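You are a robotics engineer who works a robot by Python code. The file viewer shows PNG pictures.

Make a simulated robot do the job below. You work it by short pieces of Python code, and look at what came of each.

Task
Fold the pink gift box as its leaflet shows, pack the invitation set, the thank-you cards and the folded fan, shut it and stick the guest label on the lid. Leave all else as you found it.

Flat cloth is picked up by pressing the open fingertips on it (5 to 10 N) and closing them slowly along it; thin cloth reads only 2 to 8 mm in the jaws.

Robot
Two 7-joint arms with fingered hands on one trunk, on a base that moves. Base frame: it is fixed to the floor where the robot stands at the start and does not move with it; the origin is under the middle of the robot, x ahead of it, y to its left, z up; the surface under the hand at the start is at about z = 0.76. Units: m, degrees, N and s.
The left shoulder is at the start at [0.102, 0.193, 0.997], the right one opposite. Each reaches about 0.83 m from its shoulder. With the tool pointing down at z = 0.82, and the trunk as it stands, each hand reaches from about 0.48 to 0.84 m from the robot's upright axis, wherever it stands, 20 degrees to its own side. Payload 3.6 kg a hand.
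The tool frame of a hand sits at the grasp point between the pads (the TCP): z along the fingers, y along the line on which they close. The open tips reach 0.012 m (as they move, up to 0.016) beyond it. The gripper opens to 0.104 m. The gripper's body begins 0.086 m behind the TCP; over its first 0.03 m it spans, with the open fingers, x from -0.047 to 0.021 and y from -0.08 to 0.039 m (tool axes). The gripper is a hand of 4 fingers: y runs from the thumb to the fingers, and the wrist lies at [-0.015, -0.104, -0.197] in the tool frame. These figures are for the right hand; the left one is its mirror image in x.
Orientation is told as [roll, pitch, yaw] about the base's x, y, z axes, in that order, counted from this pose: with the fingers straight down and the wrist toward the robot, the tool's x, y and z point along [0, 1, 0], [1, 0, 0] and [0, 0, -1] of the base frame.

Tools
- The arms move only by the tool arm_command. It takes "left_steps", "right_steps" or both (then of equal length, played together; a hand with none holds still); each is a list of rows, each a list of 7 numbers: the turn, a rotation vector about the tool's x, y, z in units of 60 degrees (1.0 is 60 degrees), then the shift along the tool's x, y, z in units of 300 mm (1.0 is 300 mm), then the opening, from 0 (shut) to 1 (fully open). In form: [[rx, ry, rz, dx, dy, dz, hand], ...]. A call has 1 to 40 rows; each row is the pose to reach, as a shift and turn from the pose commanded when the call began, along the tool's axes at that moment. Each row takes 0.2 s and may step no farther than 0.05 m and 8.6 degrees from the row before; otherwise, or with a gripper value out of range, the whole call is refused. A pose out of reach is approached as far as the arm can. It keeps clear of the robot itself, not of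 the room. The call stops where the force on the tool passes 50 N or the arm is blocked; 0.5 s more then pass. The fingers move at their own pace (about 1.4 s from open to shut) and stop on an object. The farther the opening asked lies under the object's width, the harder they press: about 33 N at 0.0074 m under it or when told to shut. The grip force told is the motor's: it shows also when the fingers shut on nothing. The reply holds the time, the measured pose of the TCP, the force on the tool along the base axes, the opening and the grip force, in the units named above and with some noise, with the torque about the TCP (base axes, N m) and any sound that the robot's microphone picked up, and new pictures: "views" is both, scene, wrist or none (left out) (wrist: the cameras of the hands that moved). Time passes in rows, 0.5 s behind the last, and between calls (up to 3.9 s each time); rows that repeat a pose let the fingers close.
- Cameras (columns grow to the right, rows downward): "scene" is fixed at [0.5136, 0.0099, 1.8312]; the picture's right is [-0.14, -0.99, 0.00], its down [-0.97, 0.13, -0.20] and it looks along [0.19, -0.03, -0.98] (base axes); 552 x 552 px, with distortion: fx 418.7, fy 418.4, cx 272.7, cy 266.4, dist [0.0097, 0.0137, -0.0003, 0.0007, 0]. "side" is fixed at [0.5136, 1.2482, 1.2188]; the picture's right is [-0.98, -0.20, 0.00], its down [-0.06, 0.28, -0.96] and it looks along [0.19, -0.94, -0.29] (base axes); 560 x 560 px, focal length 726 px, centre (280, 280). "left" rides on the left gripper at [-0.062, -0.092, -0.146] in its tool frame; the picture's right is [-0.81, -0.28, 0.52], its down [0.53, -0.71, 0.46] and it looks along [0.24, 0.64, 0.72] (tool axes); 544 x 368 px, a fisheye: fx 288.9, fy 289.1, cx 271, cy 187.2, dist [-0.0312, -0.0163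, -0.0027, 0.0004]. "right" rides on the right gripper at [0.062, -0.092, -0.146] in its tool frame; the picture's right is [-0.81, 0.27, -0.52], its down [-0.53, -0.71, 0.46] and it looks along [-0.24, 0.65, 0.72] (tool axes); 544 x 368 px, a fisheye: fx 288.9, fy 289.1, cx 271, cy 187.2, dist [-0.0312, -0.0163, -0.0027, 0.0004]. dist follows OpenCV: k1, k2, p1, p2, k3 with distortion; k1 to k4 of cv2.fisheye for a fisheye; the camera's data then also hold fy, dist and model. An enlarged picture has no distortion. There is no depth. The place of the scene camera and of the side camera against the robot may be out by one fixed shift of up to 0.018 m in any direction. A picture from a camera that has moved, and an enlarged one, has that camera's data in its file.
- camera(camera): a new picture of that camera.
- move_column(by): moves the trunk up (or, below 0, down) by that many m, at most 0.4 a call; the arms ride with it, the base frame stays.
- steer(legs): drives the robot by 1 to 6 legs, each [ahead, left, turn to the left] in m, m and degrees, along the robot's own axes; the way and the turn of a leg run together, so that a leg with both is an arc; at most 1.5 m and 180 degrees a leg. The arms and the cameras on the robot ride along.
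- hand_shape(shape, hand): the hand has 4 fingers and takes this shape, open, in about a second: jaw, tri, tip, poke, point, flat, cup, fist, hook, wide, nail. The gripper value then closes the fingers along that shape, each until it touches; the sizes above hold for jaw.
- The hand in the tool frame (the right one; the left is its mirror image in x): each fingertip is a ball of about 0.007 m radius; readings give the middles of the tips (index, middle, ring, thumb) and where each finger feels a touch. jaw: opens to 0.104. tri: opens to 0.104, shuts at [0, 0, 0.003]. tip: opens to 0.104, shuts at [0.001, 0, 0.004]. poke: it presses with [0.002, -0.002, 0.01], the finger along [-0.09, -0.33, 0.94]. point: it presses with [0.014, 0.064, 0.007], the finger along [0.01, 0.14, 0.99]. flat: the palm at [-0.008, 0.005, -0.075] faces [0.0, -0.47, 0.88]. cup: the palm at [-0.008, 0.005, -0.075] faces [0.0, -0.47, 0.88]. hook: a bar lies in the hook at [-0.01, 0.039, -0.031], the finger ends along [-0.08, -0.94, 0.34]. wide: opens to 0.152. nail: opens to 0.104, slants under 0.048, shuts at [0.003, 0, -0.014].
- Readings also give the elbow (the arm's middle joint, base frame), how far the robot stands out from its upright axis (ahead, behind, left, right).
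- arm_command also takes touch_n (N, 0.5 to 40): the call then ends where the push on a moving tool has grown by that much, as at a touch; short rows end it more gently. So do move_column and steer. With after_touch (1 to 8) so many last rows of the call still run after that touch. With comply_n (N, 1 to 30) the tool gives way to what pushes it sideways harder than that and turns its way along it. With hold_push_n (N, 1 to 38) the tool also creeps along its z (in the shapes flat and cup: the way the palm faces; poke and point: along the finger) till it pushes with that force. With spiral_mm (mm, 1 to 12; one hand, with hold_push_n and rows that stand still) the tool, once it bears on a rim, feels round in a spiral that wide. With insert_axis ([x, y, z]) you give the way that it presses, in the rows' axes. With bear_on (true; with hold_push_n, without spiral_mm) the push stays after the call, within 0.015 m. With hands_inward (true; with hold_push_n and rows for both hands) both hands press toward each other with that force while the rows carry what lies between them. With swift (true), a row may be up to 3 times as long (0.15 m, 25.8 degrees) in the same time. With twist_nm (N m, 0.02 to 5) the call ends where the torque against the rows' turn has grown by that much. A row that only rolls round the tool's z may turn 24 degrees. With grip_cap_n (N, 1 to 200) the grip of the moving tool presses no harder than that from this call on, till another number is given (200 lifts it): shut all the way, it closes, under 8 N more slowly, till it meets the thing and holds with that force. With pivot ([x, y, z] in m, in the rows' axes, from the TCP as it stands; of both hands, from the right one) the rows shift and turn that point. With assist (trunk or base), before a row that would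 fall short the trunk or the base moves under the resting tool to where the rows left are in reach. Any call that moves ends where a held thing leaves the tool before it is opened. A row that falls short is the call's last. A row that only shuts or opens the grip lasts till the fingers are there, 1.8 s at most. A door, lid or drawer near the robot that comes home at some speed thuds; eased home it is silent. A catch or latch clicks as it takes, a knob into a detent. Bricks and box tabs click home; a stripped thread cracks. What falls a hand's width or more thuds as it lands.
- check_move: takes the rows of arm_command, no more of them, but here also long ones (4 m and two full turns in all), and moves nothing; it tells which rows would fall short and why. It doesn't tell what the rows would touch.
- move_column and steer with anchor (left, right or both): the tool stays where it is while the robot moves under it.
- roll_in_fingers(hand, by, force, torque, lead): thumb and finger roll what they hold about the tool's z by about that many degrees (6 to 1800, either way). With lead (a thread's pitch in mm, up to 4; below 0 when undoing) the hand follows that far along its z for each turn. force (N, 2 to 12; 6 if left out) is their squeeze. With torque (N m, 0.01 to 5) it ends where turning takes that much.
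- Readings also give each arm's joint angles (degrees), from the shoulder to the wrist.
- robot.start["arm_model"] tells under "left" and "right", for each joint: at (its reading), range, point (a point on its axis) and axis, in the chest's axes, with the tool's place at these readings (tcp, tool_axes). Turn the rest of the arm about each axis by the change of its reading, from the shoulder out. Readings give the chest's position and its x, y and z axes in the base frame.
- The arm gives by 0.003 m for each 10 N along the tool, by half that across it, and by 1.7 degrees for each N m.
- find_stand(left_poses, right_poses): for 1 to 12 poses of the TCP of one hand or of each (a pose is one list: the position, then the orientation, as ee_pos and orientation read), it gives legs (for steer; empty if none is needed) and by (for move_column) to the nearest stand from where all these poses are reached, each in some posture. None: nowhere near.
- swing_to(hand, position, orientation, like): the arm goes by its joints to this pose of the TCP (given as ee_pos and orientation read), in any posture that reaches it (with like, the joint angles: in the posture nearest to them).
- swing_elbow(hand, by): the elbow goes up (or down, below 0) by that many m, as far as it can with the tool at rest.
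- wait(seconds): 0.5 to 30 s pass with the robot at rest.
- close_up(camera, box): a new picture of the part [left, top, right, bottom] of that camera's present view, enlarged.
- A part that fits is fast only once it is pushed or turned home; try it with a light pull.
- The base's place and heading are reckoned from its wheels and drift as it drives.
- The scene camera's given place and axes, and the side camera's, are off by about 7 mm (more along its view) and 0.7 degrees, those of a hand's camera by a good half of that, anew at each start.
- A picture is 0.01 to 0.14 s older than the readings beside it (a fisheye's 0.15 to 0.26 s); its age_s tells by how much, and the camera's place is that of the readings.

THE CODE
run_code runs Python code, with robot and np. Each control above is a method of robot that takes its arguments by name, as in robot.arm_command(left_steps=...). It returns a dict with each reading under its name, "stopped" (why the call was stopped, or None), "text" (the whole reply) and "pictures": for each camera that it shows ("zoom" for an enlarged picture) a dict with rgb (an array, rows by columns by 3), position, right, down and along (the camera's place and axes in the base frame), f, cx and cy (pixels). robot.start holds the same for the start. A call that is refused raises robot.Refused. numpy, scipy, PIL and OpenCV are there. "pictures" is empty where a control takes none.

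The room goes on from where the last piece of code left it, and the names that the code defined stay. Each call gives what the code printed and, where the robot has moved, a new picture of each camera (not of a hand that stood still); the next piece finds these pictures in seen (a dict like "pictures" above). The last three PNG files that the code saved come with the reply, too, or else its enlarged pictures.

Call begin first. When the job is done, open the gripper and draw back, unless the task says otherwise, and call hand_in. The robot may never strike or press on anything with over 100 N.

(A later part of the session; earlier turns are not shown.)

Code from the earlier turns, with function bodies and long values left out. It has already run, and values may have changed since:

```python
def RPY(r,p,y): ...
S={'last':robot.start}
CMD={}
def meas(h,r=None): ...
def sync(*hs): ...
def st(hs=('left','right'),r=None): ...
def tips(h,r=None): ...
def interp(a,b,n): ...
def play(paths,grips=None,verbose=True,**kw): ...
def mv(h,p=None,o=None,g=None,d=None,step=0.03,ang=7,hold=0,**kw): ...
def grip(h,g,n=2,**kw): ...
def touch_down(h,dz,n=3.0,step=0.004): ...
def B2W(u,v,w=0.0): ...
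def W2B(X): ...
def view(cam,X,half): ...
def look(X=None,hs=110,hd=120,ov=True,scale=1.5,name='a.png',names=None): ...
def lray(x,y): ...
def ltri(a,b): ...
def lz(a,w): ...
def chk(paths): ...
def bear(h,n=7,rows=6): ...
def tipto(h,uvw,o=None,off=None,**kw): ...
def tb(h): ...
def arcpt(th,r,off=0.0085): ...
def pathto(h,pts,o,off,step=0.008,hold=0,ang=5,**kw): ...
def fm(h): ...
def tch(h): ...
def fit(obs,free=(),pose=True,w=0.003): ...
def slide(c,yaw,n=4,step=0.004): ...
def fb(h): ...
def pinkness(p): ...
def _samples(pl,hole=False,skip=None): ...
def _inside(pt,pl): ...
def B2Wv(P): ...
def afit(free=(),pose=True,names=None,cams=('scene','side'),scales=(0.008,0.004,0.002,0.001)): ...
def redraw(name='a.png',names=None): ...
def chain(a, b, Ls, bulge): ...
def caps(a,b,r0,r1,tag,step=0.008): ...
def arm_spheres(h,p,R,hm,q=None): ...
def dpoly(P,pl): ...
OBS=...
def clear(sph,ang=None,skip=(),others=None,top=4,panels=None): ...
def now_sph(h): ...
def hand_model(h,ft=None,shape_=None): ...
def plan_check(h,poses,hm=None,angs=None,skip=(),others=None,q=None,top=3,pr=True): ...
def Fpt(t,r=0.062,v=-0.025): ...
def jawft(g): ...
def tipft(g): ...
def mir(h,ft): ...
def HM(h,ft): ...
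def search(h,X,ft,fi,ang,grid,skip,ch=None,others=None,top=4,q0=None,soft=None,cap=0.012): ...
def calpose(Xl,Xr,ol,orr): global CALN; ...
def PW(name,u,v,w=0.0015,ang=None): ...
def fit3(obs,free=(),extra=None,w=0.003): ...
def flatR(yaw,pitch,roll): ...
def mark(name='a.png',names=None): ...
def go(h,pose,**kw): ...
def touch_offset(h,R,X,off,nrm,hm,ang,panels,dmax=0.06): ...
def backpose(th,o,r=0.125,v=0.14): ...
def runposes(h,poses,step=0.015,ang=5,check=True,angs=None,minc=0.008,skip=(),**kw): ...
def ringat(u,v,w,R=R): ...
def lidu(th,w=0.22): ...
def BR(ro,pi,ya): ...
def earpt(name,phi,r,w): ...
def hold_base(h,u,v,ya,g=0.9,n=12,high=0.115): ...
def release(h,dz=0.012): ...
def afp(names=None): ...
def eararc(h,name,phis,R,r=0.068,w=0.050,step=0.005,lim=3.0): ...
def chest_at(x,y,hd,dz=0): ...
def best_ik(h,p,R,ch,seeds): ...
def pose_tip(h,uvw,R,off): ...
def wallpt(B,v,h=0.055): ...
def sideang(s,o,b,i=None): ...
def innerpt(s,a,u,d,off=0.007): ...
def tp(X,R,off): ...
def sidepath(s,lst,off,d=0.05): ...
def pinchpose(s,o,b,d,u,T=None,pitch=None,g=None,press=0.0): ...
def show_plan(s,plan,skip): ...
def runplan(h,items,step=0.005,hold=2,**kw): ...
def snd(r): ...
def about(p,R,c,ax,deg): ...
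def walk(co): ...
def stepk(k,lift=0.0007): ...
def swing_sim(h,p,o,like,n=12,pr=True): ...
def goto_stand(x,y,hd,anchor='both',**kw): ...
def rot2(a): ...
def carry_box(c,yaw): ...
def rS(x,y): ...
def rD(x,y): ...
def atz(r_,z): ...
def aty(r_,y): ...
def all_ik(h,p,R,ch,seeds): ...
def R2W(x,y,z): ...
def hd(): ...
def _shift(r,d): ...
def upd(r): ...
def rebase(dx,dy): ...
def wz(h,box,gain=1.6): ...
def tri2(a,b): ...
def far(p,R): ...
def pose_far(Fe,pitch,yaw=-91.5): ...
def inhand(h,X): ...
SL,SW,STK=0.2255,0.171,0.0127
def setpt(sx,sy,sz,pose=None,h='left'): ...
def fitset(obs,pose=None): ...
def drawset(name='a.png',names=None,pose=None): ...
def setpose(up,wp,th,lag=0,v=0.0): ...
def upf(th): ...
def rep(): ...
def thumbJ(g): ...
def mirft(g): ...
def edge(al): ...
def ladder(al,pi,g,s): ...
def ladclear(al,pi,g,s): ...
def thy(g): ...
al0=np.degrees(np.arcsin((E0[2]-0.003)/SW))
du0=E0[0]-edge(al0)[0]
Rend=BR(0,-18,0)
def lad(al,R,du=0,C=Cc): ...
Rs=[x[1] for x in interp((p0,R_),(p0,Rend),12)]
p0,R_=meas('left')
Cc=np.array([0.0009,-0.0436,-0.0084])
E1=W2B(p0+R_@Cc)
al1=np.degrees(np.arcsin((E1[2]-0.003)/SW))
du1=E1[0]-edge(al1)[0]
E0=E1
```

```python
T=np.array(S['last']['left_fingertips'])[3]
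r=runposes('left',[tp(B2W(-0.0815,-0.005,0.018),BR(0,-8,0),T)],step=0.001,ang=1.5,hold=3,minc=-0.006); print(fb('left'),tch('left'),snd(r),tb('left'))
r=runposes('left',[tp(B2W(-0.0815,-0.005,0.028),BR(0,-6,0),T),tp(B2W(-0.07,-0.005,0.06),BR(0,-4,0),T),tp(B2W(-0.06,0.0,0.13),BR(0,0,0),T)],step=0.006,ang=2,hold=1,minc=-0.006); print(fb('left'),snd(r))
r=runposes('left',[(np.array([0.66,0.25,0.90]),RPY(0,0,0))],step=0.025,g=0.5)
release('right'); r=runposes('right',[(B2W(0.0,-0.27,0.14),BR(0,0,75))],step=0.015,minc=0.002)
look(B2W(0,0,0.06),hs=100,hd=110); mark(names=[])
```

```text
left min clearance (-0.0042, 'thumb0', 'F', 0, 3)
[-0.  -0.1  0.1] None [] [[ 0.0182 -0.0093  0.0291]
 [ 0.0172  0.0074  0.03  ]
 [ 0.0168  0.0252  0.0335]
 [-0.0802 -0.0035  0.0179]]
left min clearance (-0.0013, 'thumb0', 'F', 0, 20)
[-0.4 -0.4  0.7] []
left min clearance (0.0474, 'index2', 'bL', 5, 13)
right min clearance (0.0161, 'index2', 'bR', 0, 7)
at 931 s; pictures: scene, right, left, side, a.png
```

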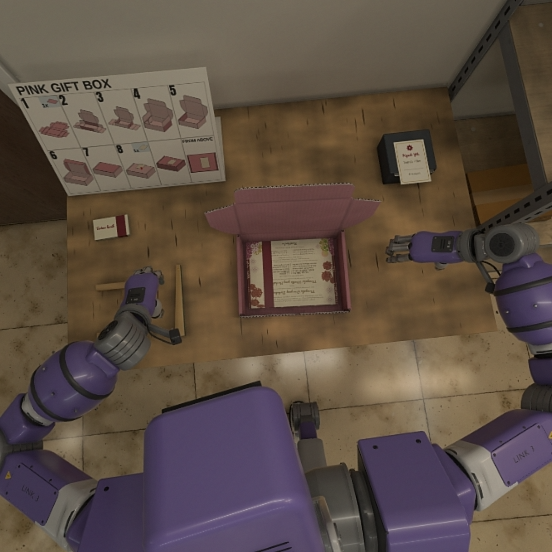

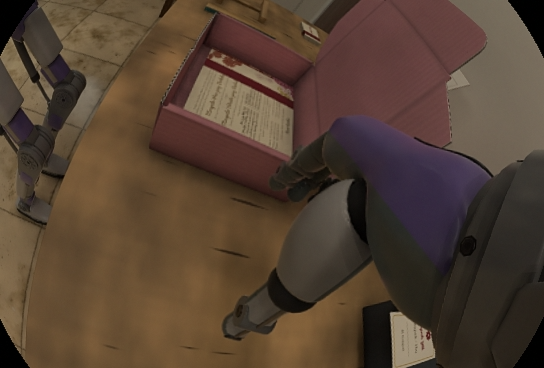

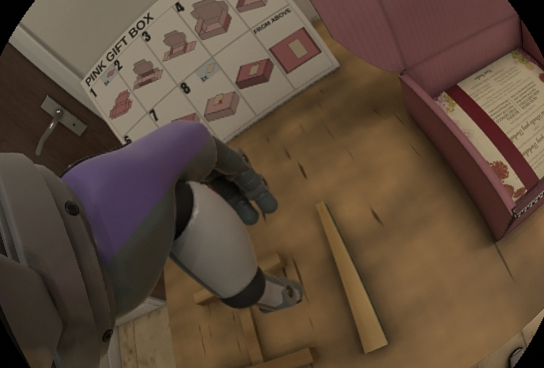

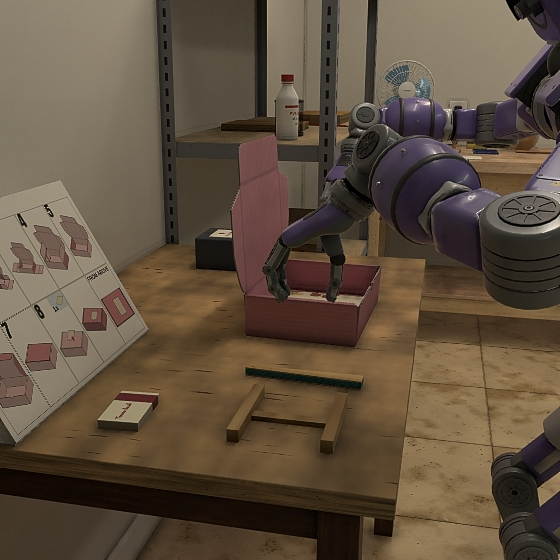

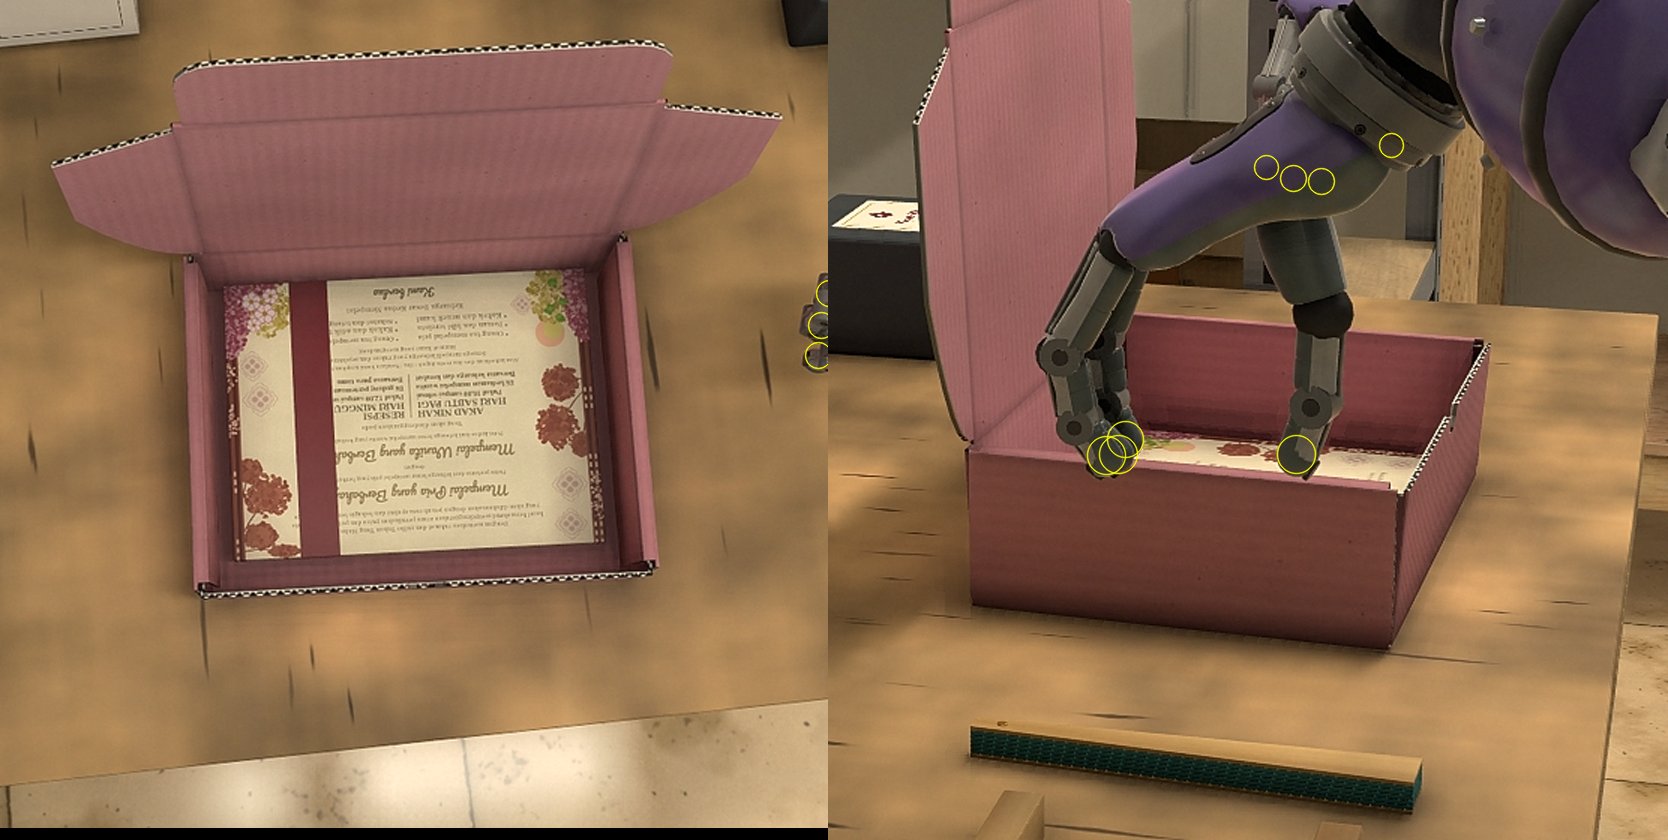

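```python
fit([('wL',0.331,0.184,(52,165)),('wR',0.331,-0.184,(781,117)),('lid',0.3595,0.12,(173,125)),('lid',0.3595,-0.12,(665,102)),('F',-0.17,0.1283,(202,596)),('F',-0.17,-0.1283,(651,572)),('base',0.097,0.133,(973,604)),('base',-0.097,0.133,(1392,647))],free=('B',),w=0.0015)
for a in ((223,285),(586,267),(606,542),(234,560)): lz(a,0.0157)
redraw()
```

```text
BOX {'c': array([ 0.6879, -0.0516]), 'yaw': -4.5167411790956855} {'B': 86.9} res mm [1.8 0.4 0.6 1.1 0.4 1.2 1.  2.3]
W [0.7924 0.054  0.7749] box [0.0959 0.1135 0.0157]
W [ 0.7746 -0.1727  0.7749] box [ 0.0959 -0.114   0.0157]
W [ 0.6026 -0.1579  0.7749] box [-0.0766 -0.1127  0.0157]
W [0.6207 0.0672 0.7749] box [-0.0763  0.1131  0.0157]
at 931 s; pictures: a.png
```

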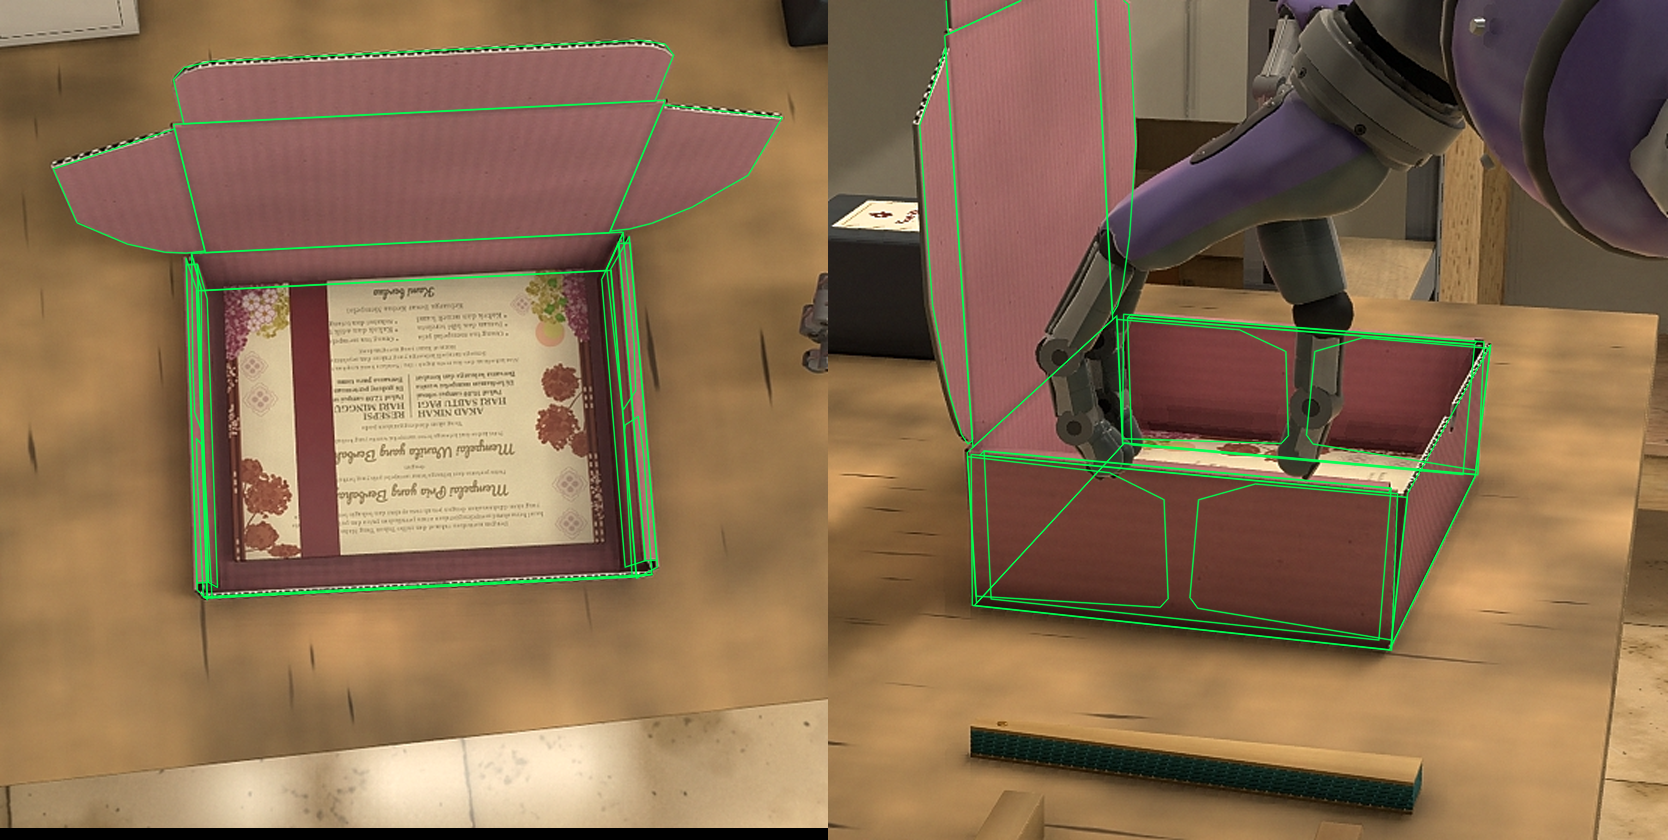

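```python
CARD=np.array([0.8772,0.3976]); Rc=RPY(0,0,2.5)
OBS.pop('cards')
pc=lambda z:(np.r_[CARD,z]-Rc@np.array([0.003,0,0]),Rc)
plan_check('left',[pc(0.88),pc(0.775)],hm=hand_model('left',mirft(0.75),'jaw'))
r=runposes('left',[pc(0.87)],step=0.025,g=0.75,grip_cap_n=8)
r=runposes('left',[pc(0.795)],step=0.015,hold=2); print(tips('left').round(4))
look(np.r_[CARD,0.78],hs=55,hd=80,names=[]); mark(names=[])
```

```text
0 ik0.0000 [ 87.  44. -47.  67.  52. -62.  16.] [(0.0942, 'index1', 'leaf'), (0.1098, 'middle2', 'table'), (0.1216, 'thumb2', 'stand')]
1 ik0.0002 [ 80.  38. -49.  55.  50. -48.  13.] [(0.0048, 'middle2', 'table'), (0.0374, 'index1', 'leaf'), (0.0677, 'thumb1', 'stand')]
left min clearance (0.0952, 'thumb2', 'stand', 6, 11)
left min clearance (0.0246, 'middle2', 'table', 4, 5)
[[0.9245 0.3908 0.7901]
 [0.9235 0.407  0.7901]
 [0.9232 0.4237 0.7939]
 [0.8311 0.392  0.7901]]
at 935 s; pictures: scene, left, side, a.png
```

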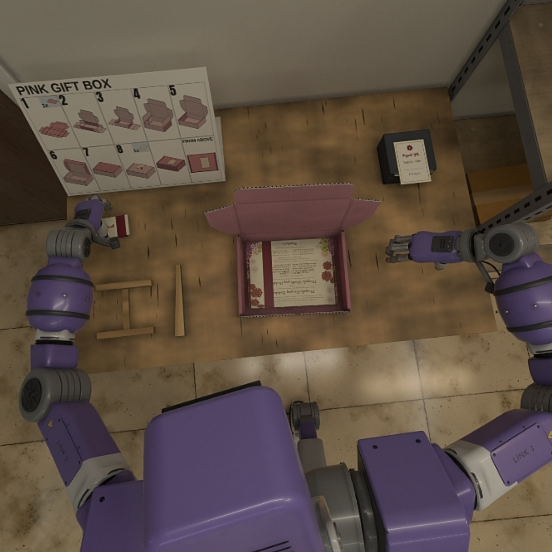

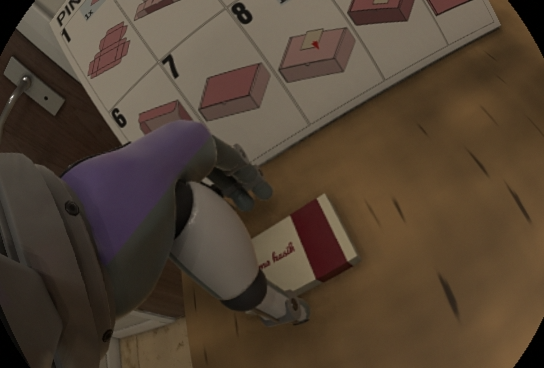

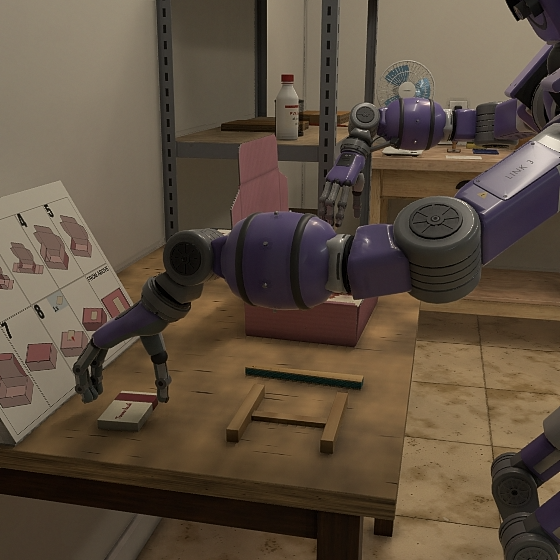

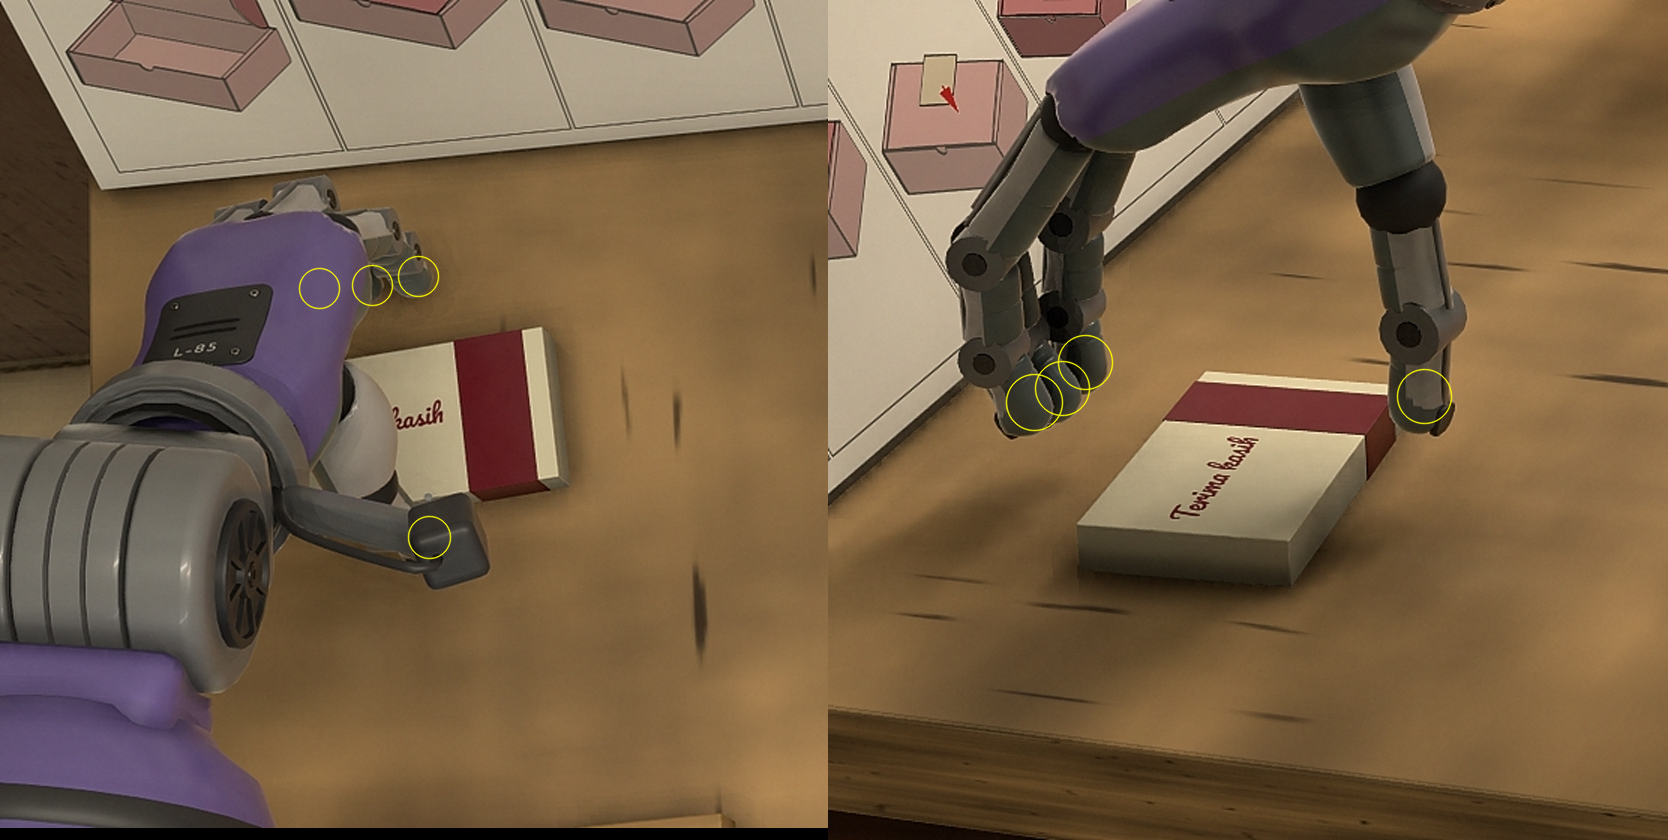

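```python
r=runposes('left',[pc(0.779)],step=0.008,g=0.67,hold=1,minc=0.002)
r=touch_down('left',0.012,2.0,step=0.002); print(r['stopped'],tips('left').round(4))
sync('left'); r=mv('left',d=[0,0,0.0008],hold=1,verbose=False); print(fb('left'))
gs=[0.63,0.6,0.57,0.54,0.5,0.45,0.0,0.0]
r=play({'left':[CMD['left']]*len(gs)},{'left':gs},grip_cap_n=8); print(tips('left').round(4))
r=mv('left',d=[0,0,0.03],step=0.005,hold=3); print(fm('left'))
look(np.r_[CARD,0.80],hs=55,hd=80,names=[]); mark(names=[])
```

```text
left min clearance (0.0086, 'middle2', 'table', 1, 2)
stopped in row 6 (left hand): the force on the tool changed by as much as was asked; the commanded pose now lies on the row's line, as far along as the tool got [[0.918  0.3891 0.7671]
 [0.9172 0.4071 0.7673]
 [0.9168 0.4234 0.771 ]
 [0.8334 0.3916 0.7683]]
[-0.5 -0.7  1.3]
left p [0.8766 0.3934 0.7731] o [-0.1, -0.2, 2.6] F [0.3, -0.2, 0.6] M [0.01, 0.0, -0.01] w 0.0503 gf 8.0 q [79.9, 38.1, -48.2, 55.8, 49.4, -48.3, 13.3]
   >> left_touch: [[-0.0059, 0.0282, 0.0035], [0.0112, 0.0275, 0.0043], [0.0265, 0.0271, 0.0011], [0.0006, -0.0276, 0.0034]]
   >> left joints allow a turn about the tool's z of: [30.0, -70.0]
[[0.9099 0.3883 0.7694]
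 [0.9091 0.4057 0.7694]
 [0.9081 0.4231 0.7724]
 [0.844  0.3923 0.7702]]
left p [0.8769 0.3933 0.8028] o [-0.1, -0.3, 2.6] F [-0.1, -0.2, -0.2] M [-0.02, -0.03, 0.01] w 0.0503 gf 7.6 q [81.3, 40.0, -47.4, 60.0, 49.4, -52.6, 14.7]
   >> left_touch: [[-0.0055, 0.0273, 0.0041], [0.0109, 0.0267, 0.0039], [0.0272, 0.0274, 0.0008], [-0.0001, -0.0264, 0.0031]]
   >> left joints allow a turn about the tool's z of: [40.0, -80.0]
[-0.29  0.39 -0.63]
at 943 s; pictures: scene, left, side, a.png
```

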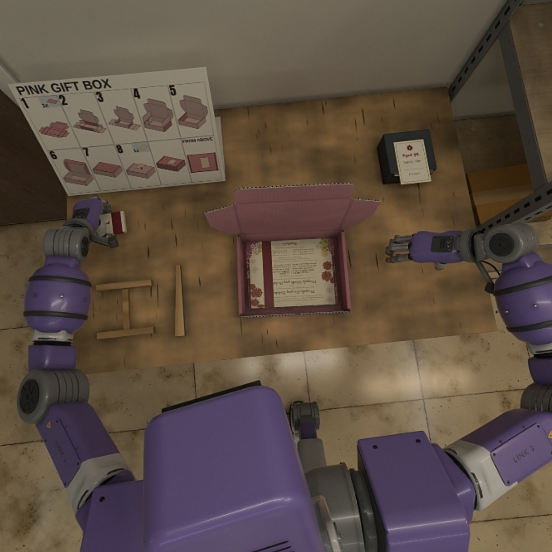

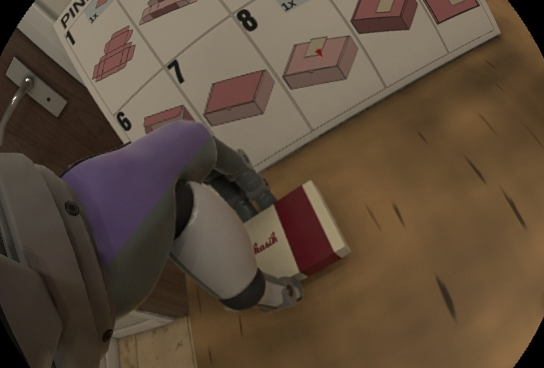

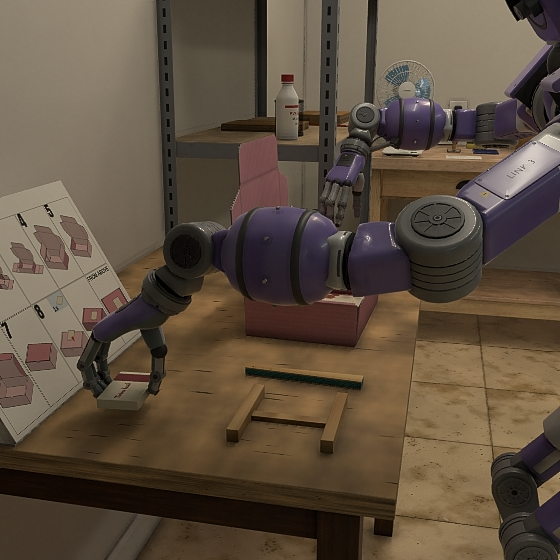

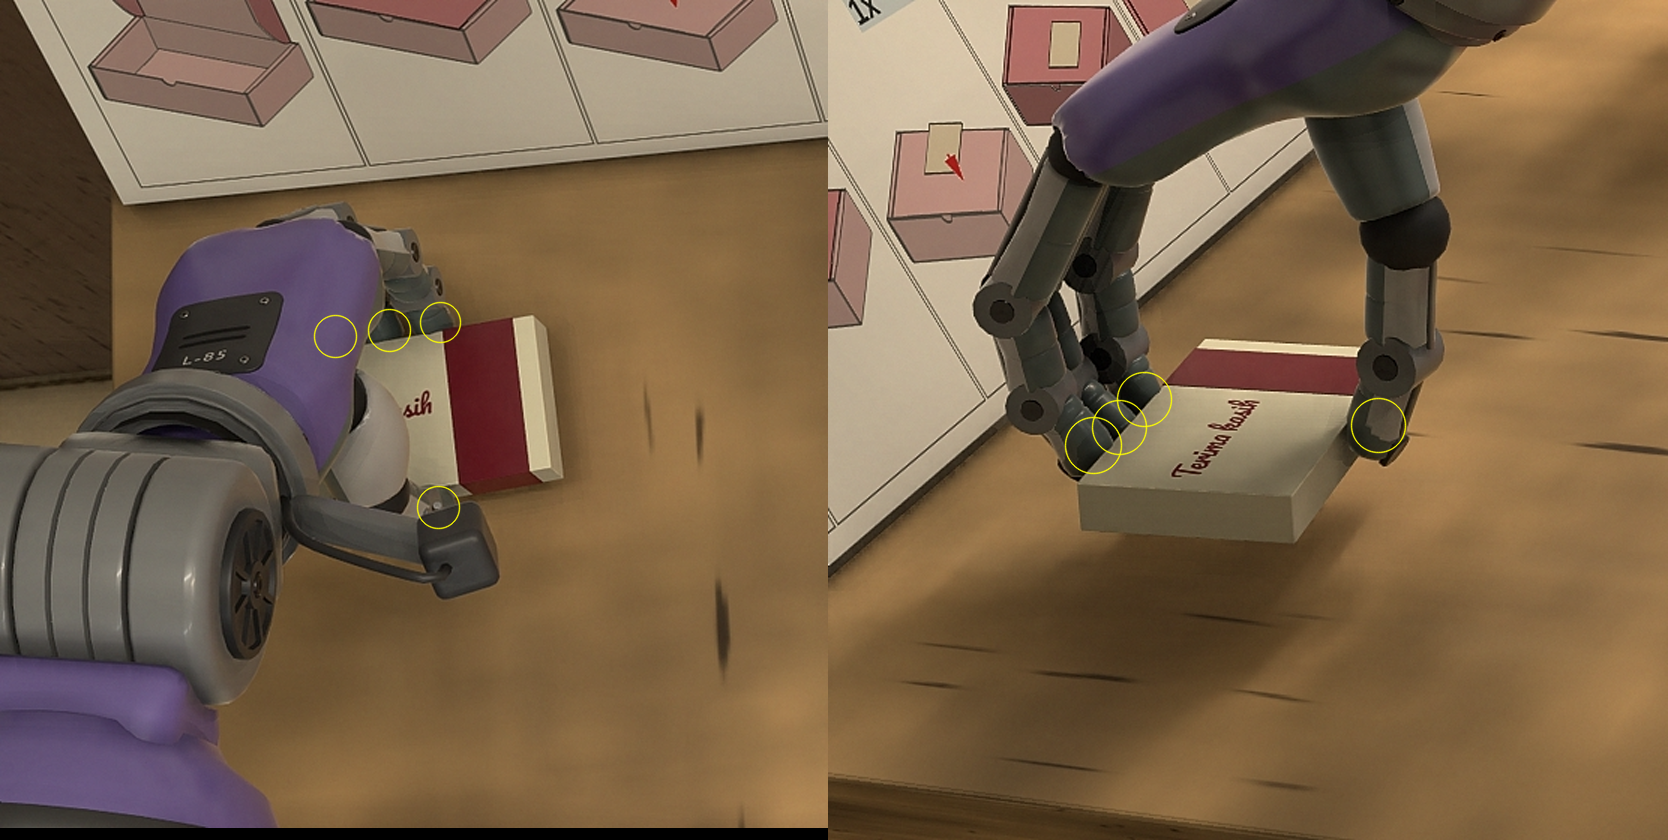

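```python
OBS['set']=([0.62,-0.15,0.7592],[0.78,0.05,0.775])
Rb=BR(0,0,0)
r=runposes('left',[(np.array([0.85,0.39,0.87]),Rc),(np.array([0.68,0.24,0.885]),Rb),(B2W(-0.028,0.042,0.125),Rb)],step=0.02,ang=3)
r=runposes('left',[(B2W(-0.028,0.042,0.036),Rb)],step=0.01,hold=1,minc=0.002); print(S['last']['left_grip_width'])
r=touch_down('left',0.012,1.5,step=0.0015); print(r['stopped'],W2B(meas('left')[0]),tb('left'))
look(B2W(0,0,0.06),hs=100,hd=110); mark(names=[])
```

```text
left min clearance (0.0382, 'middle2', 'bL', 24, 29)
left min clearance (0.0094, 'index2', 'set', 9, 10)
0.0503
stopped in row 7 (left hand): the force on the tool changed by as much as was asked; the commanded pose now lies on the row's line, as far along as the tool got [-0.0273  0.0409  0.0293] [[ 0.0057  0.0342  0.0255]
 [ 0.0057  0.0516  0.0255]
 [ 0.0052  0.0688  0.0294]
 [-0.0599  0.0415  0.0265]]
at 953 s; pictures: scene, left, side, a.png
```

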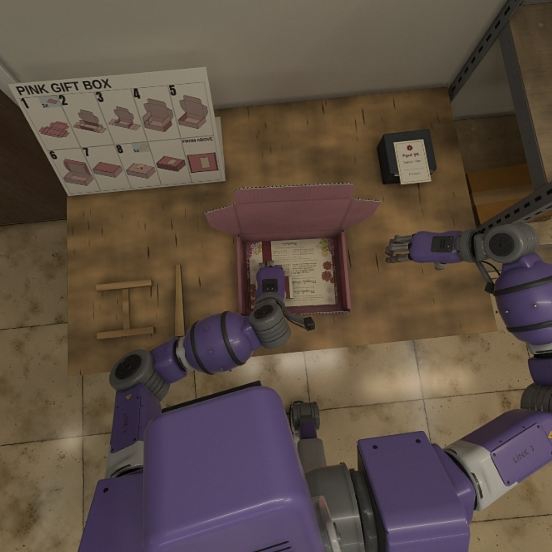

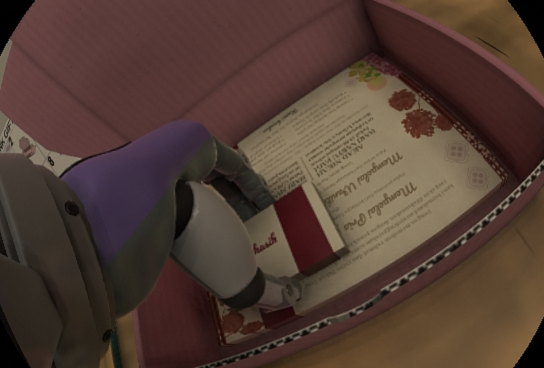

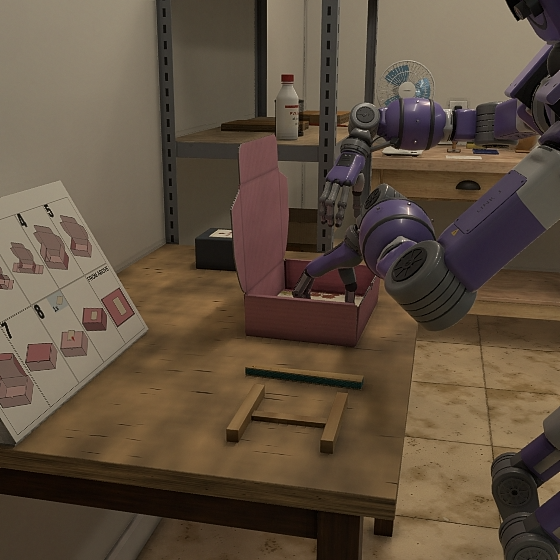

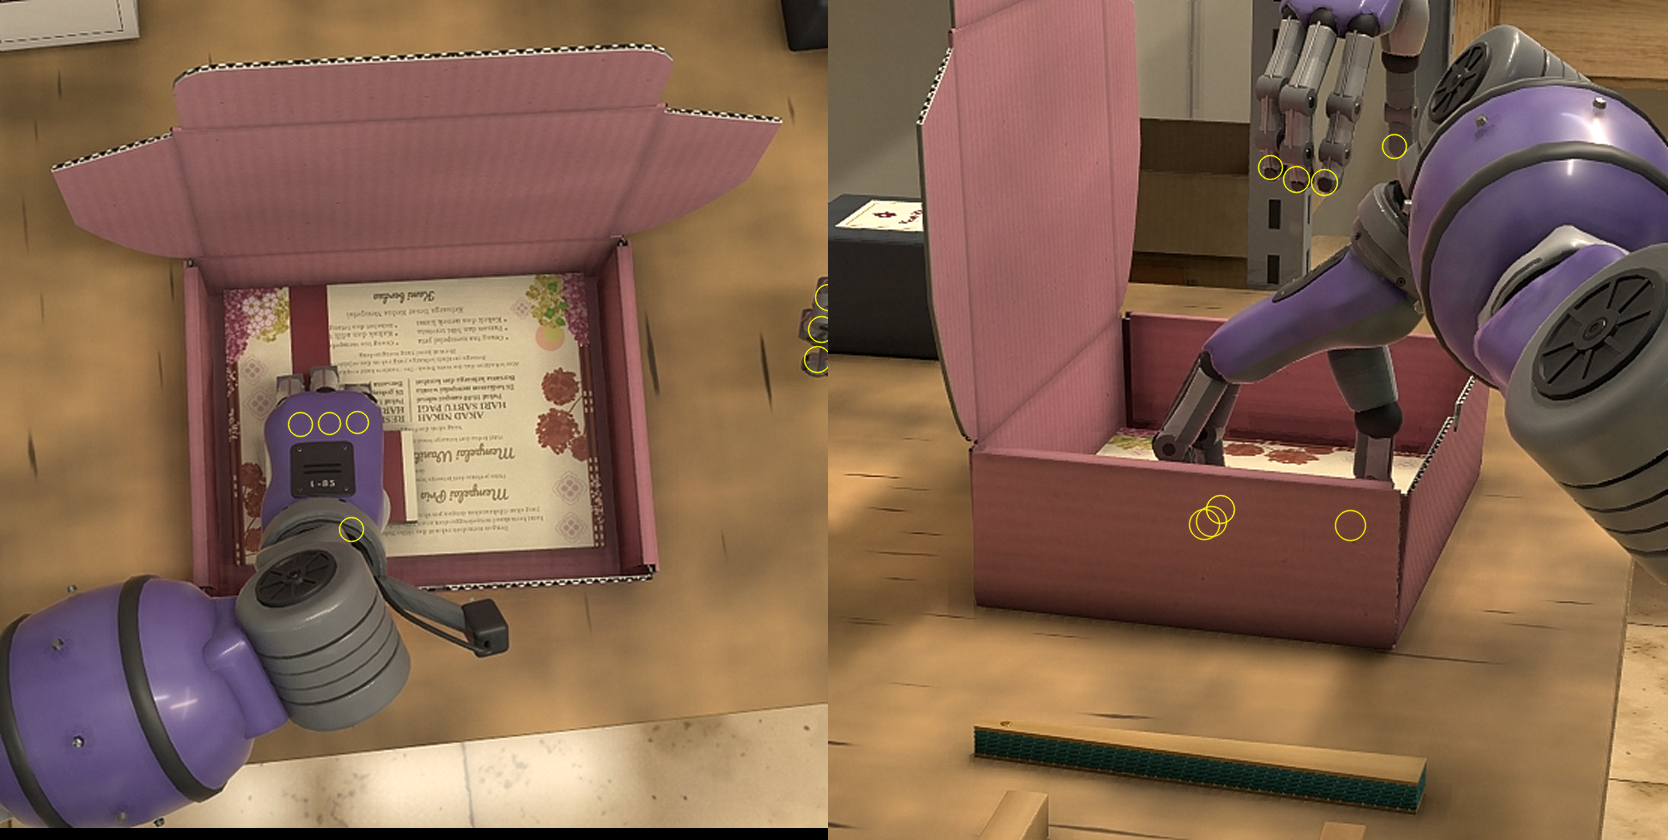

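```python
sync('left'); mv('left',d=[0,0,0.0008],verbose=False)
r=grip('left',0.63,4,verbose=False); print(S['last']['left_grip_width'],tch('left'))
OBS['cards']=([0.63,-0.055,0.775],[0.695,0.045,0.789])
r=runposes('left',[(B2W(-0.027,0.041,0.06),Rb),(B2W(-0.02,0.045,0.13),Rb)],step=0.01,minc=-0.02); print(fb('left'))
FAN=np.array([0.661,0.2395]); Rf=RPY(0,0,-93.8); OBS.pop('fan')
pf=lambda z:(np.r_[FAN,z]-Rf@np.array([0.003,0,0]),Rf)
OBS.pop('stand'); OBS['bat1']=([0.59,0.28,0.7592],[0.62,0.47,0.778]); OBS['bat2']=([0.705,0.275,0.7592],[0.735,0.46,0.778])
plan_check('left',interp(CMD['left'],pf(0.89),6)+[pf(0.775)],hm=hand_model('left',mirft(0.4),'jaw'))
```

```text
0.065 None
left min clearance (0.0025, 'thumb2', 'cards', 0, 11)
[-0.4  0.1 -1.3]
0 ik0.0000 [ 80.  25. -63. 121.  30. -93.  54.] [(0.0495, 'ring2', 'bL'), (0.0495, 'ring2', 'iL'), (0.052, 'ring2', 'oL')]
1 ik0.0000 [ 79.  36. -59. 123.  42. -81.  37.] [(0.0424, 'middle2', 'bL'), (0.0424, 'middle2', 'iL'), (0.0433, 'middle2', 'oL')]
2 ik0.0000 [ 79.  46. -57. 122.  58. -69.  16.] [(0.0448, 'index2', 'bL'), (0.0448, 'index2', 'oL'), (0.0465, 'index2', 'iL')]
3 ik0.0000 [ 80.  53. -56. 117.  77. -64. -10.] [(0.0627, 'index2', 'bL'), (0.0627, 'index2', 'oL'), (0.0657, 'index2', 'eFL')]
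4 ik0.0000 [ 81.  57. -55. 110.  93. -68. -37.] [(0.0902, 'index1', 'bL'), (0.0902, 'index1', 'oL'), (0.0933, 'index1', 'eFL')]
5 ik0.0000 [ 82.  57. -54. 101. 103. -77. -59.] [(0.1106, 'thumb2', 'bat1'), (0.1121, 'thumb2', 'bat2'), (0.1198, 'middle2', 'table')]
6 ik0.0000 [ 72.  53. -58.  92.  98. -68. -70.] [(0.0048, 'middle2', 'table'), (0.0328, 'thumb1', 'bat1'), (0.0379, 'thumb2', 'bat2')]
at 958 s; pictures: scene, left, side
```

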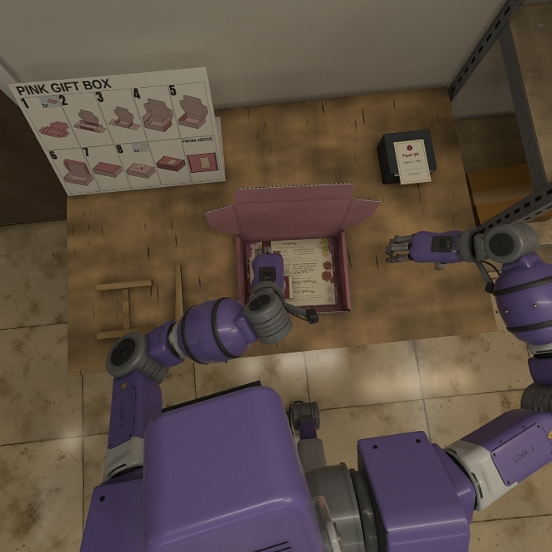

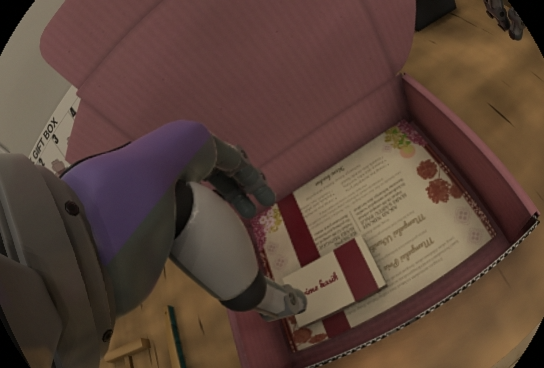

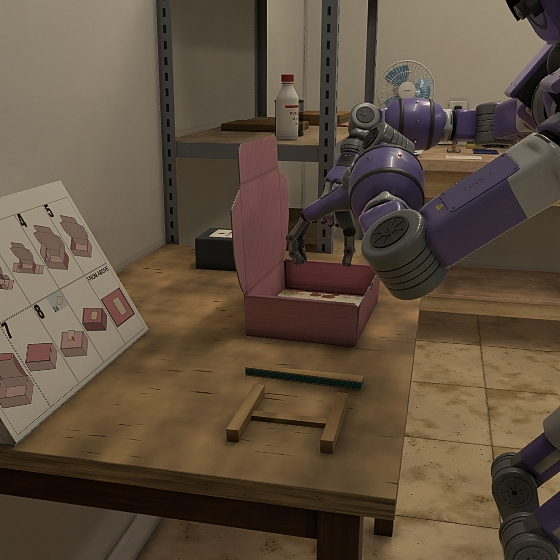

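```python
r=runposes('left',[pf(0.89)],step=0.02,ang=5,g=0.34)
r=runposes('left',[pf(0.792)],step=0.015,hold=2); print(tips('left').round(4))
look(np.r_[FAN,0.78],hs=60,hd=100,names=[]); mark(names=[])
```

```text
left min clearance (0.0428, 'index2', 'bL', 7, 18)
left min clearance (0.0218, 'index2', 'table', 6, 7)
[[0.6514 0.2157 0.7875]
 [0.6681 0.2141 0.7881]
 [0.6842 0.2124 0.7917]
 [0.6595 0.2641 0.7885]]
at 964 s; pictures: scene, left, side, a.png
```

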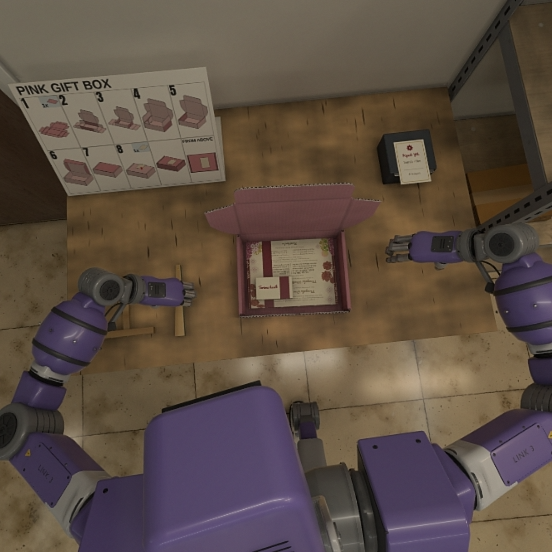

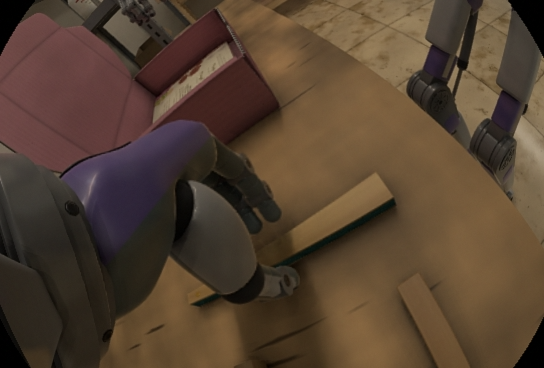

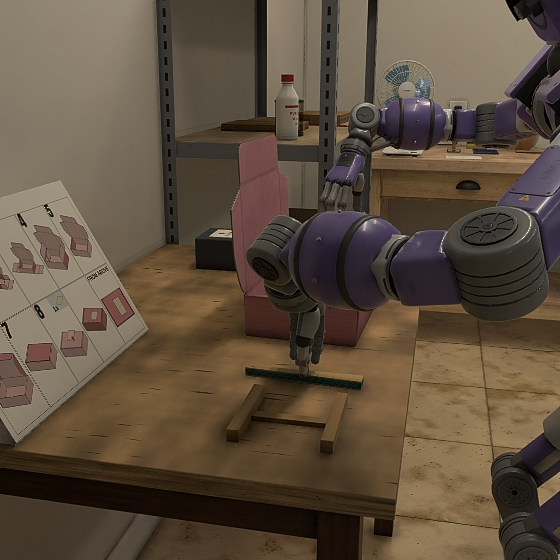

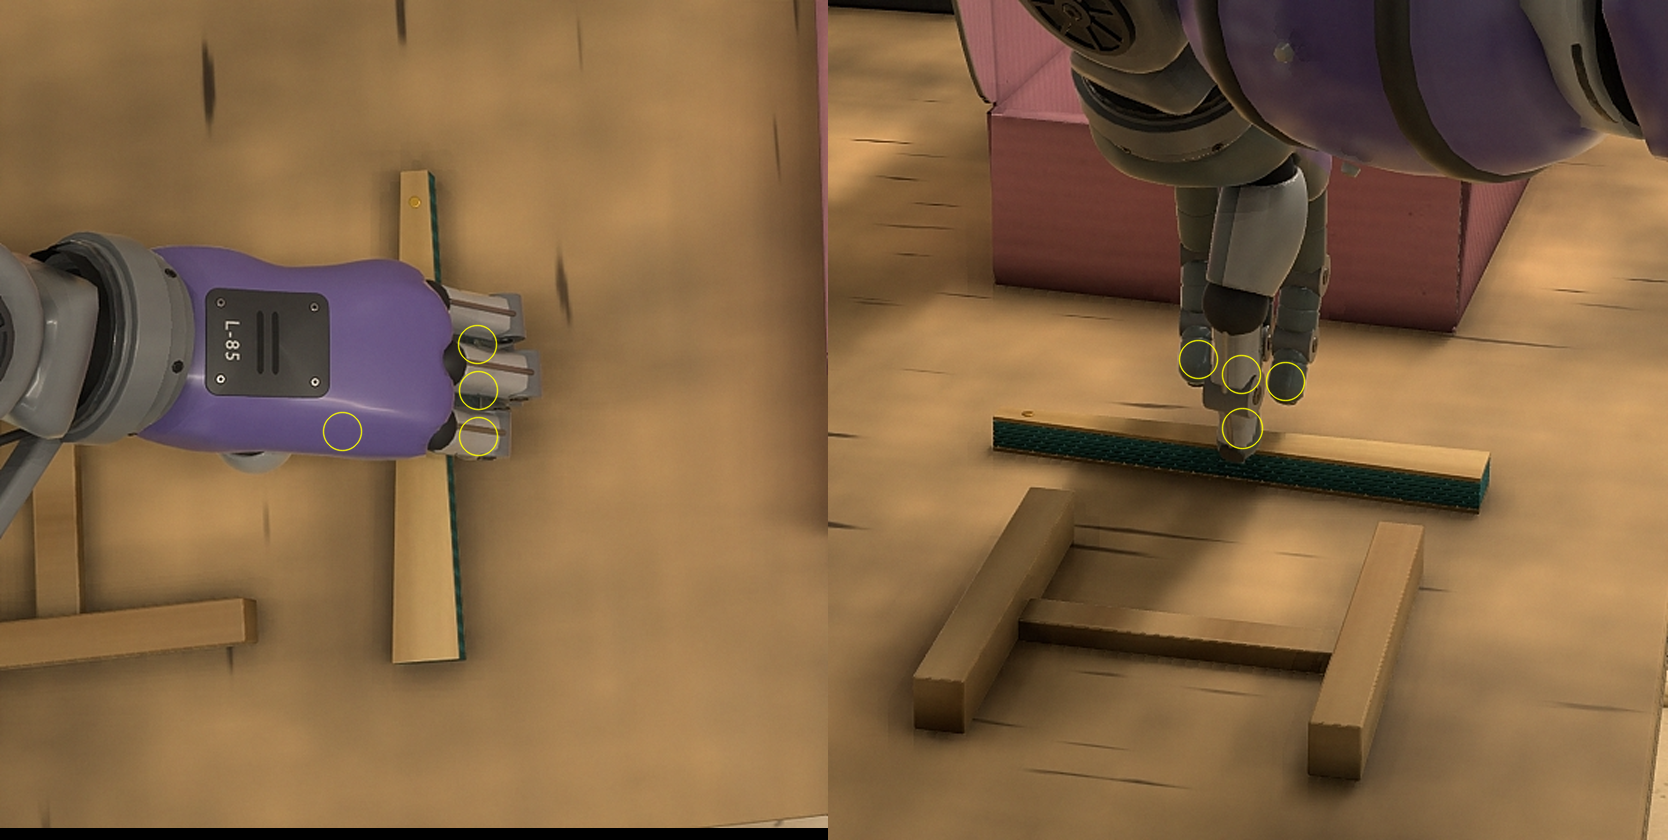

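```python
r=runposes('left',[pf(0.779)],step=0.006,g=0.28,hold=1,minc=0.002)
r=touch_down('left',0.012,2.0,step=0.002); print(r['stopped'],tips('left').round(4))
sync('left'); r=mv('left',d=[0,0,0.001],hold=1,verbose=False); print(fb('left'))
gs=[0.24,0.21,0.18,0.15,0.12,0.08,0.0,0.0]
r=play({'left':[CMD['left']]*len(gs)},{'left':gs},grip_cap_n=7); print(tips('left').round(4))
r=mv('left',d=[0,0,0.035],step=0.005,hold=3); print(fm('left'))
look(np.r_[FAN,0.80],hs=60,hd=100,names=[]); mark(names=[])
```

```text
left min clearance (0.0088, 'index2', 'table', 2, 3)
stopped in row 5 (left hand): the force on the tool changed by as much as was asked; the commanded pose now lies on the row's line, as far along as the tool got [[0.6507 0.2202 0.768 ]
 [0.6677 0.2187 0.7677]
 [0.6848 0.2168 0.772 ]
 [0.6585 0.2629 0.7693]]
[-0.9 -0.7  0.3]
left p [0.6572 0.2398 0.7721] o [-0.1, 0.1, -93.6] F [-0.1, 0.5, -0.4] M [-0.01, 0.04, -0.01] w 0.0166 gf 7.0 q [70.9, 52.1, -56.1, 91.7, 97.1, -68.9, -70.2]
   >> left_touch: [[-0.0071, 0.0103, 0.0034], [0.0109, 0.0091, 0.0027], [0.0271, 0.008, -0.0003], [-0.0009, -0.0081, 0.0031]]
   >> left joints allow a turn about the tool's z of: [130.0, -150.0]
[[0.6496 0.2249 0.7686]
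 [0.6665 0.2241 0.769 ]
 [0.6834 0.2246 0.7713]
 [0.6567 0.2537 0.7706]]
left p [0.6585 0.2396 0.8086] o [-0.1, 0.1, -93.6] F [0.6, 0.4, 0.6] M [-0.03, 0.02, -0.01] w 0.0156 gf 7.7 q [73.2, 53.8, -54.5, 95.1, 98.3, -71.8, -66.7]
   >> left_touch: [[-0.0053, 0.0105, 0.0044], [0.0109, 0.0089, 0.0041], [0.0272, 0.0086, 0.0006], [-0.0016, -0.0079, 0.003]]
   >> left joints allow a turn about the tool's z of: [140.0, -140.0]
[ 0.09 -0.22 -0.39]
at 972 s; pictures: scene, left, side, a.png
```

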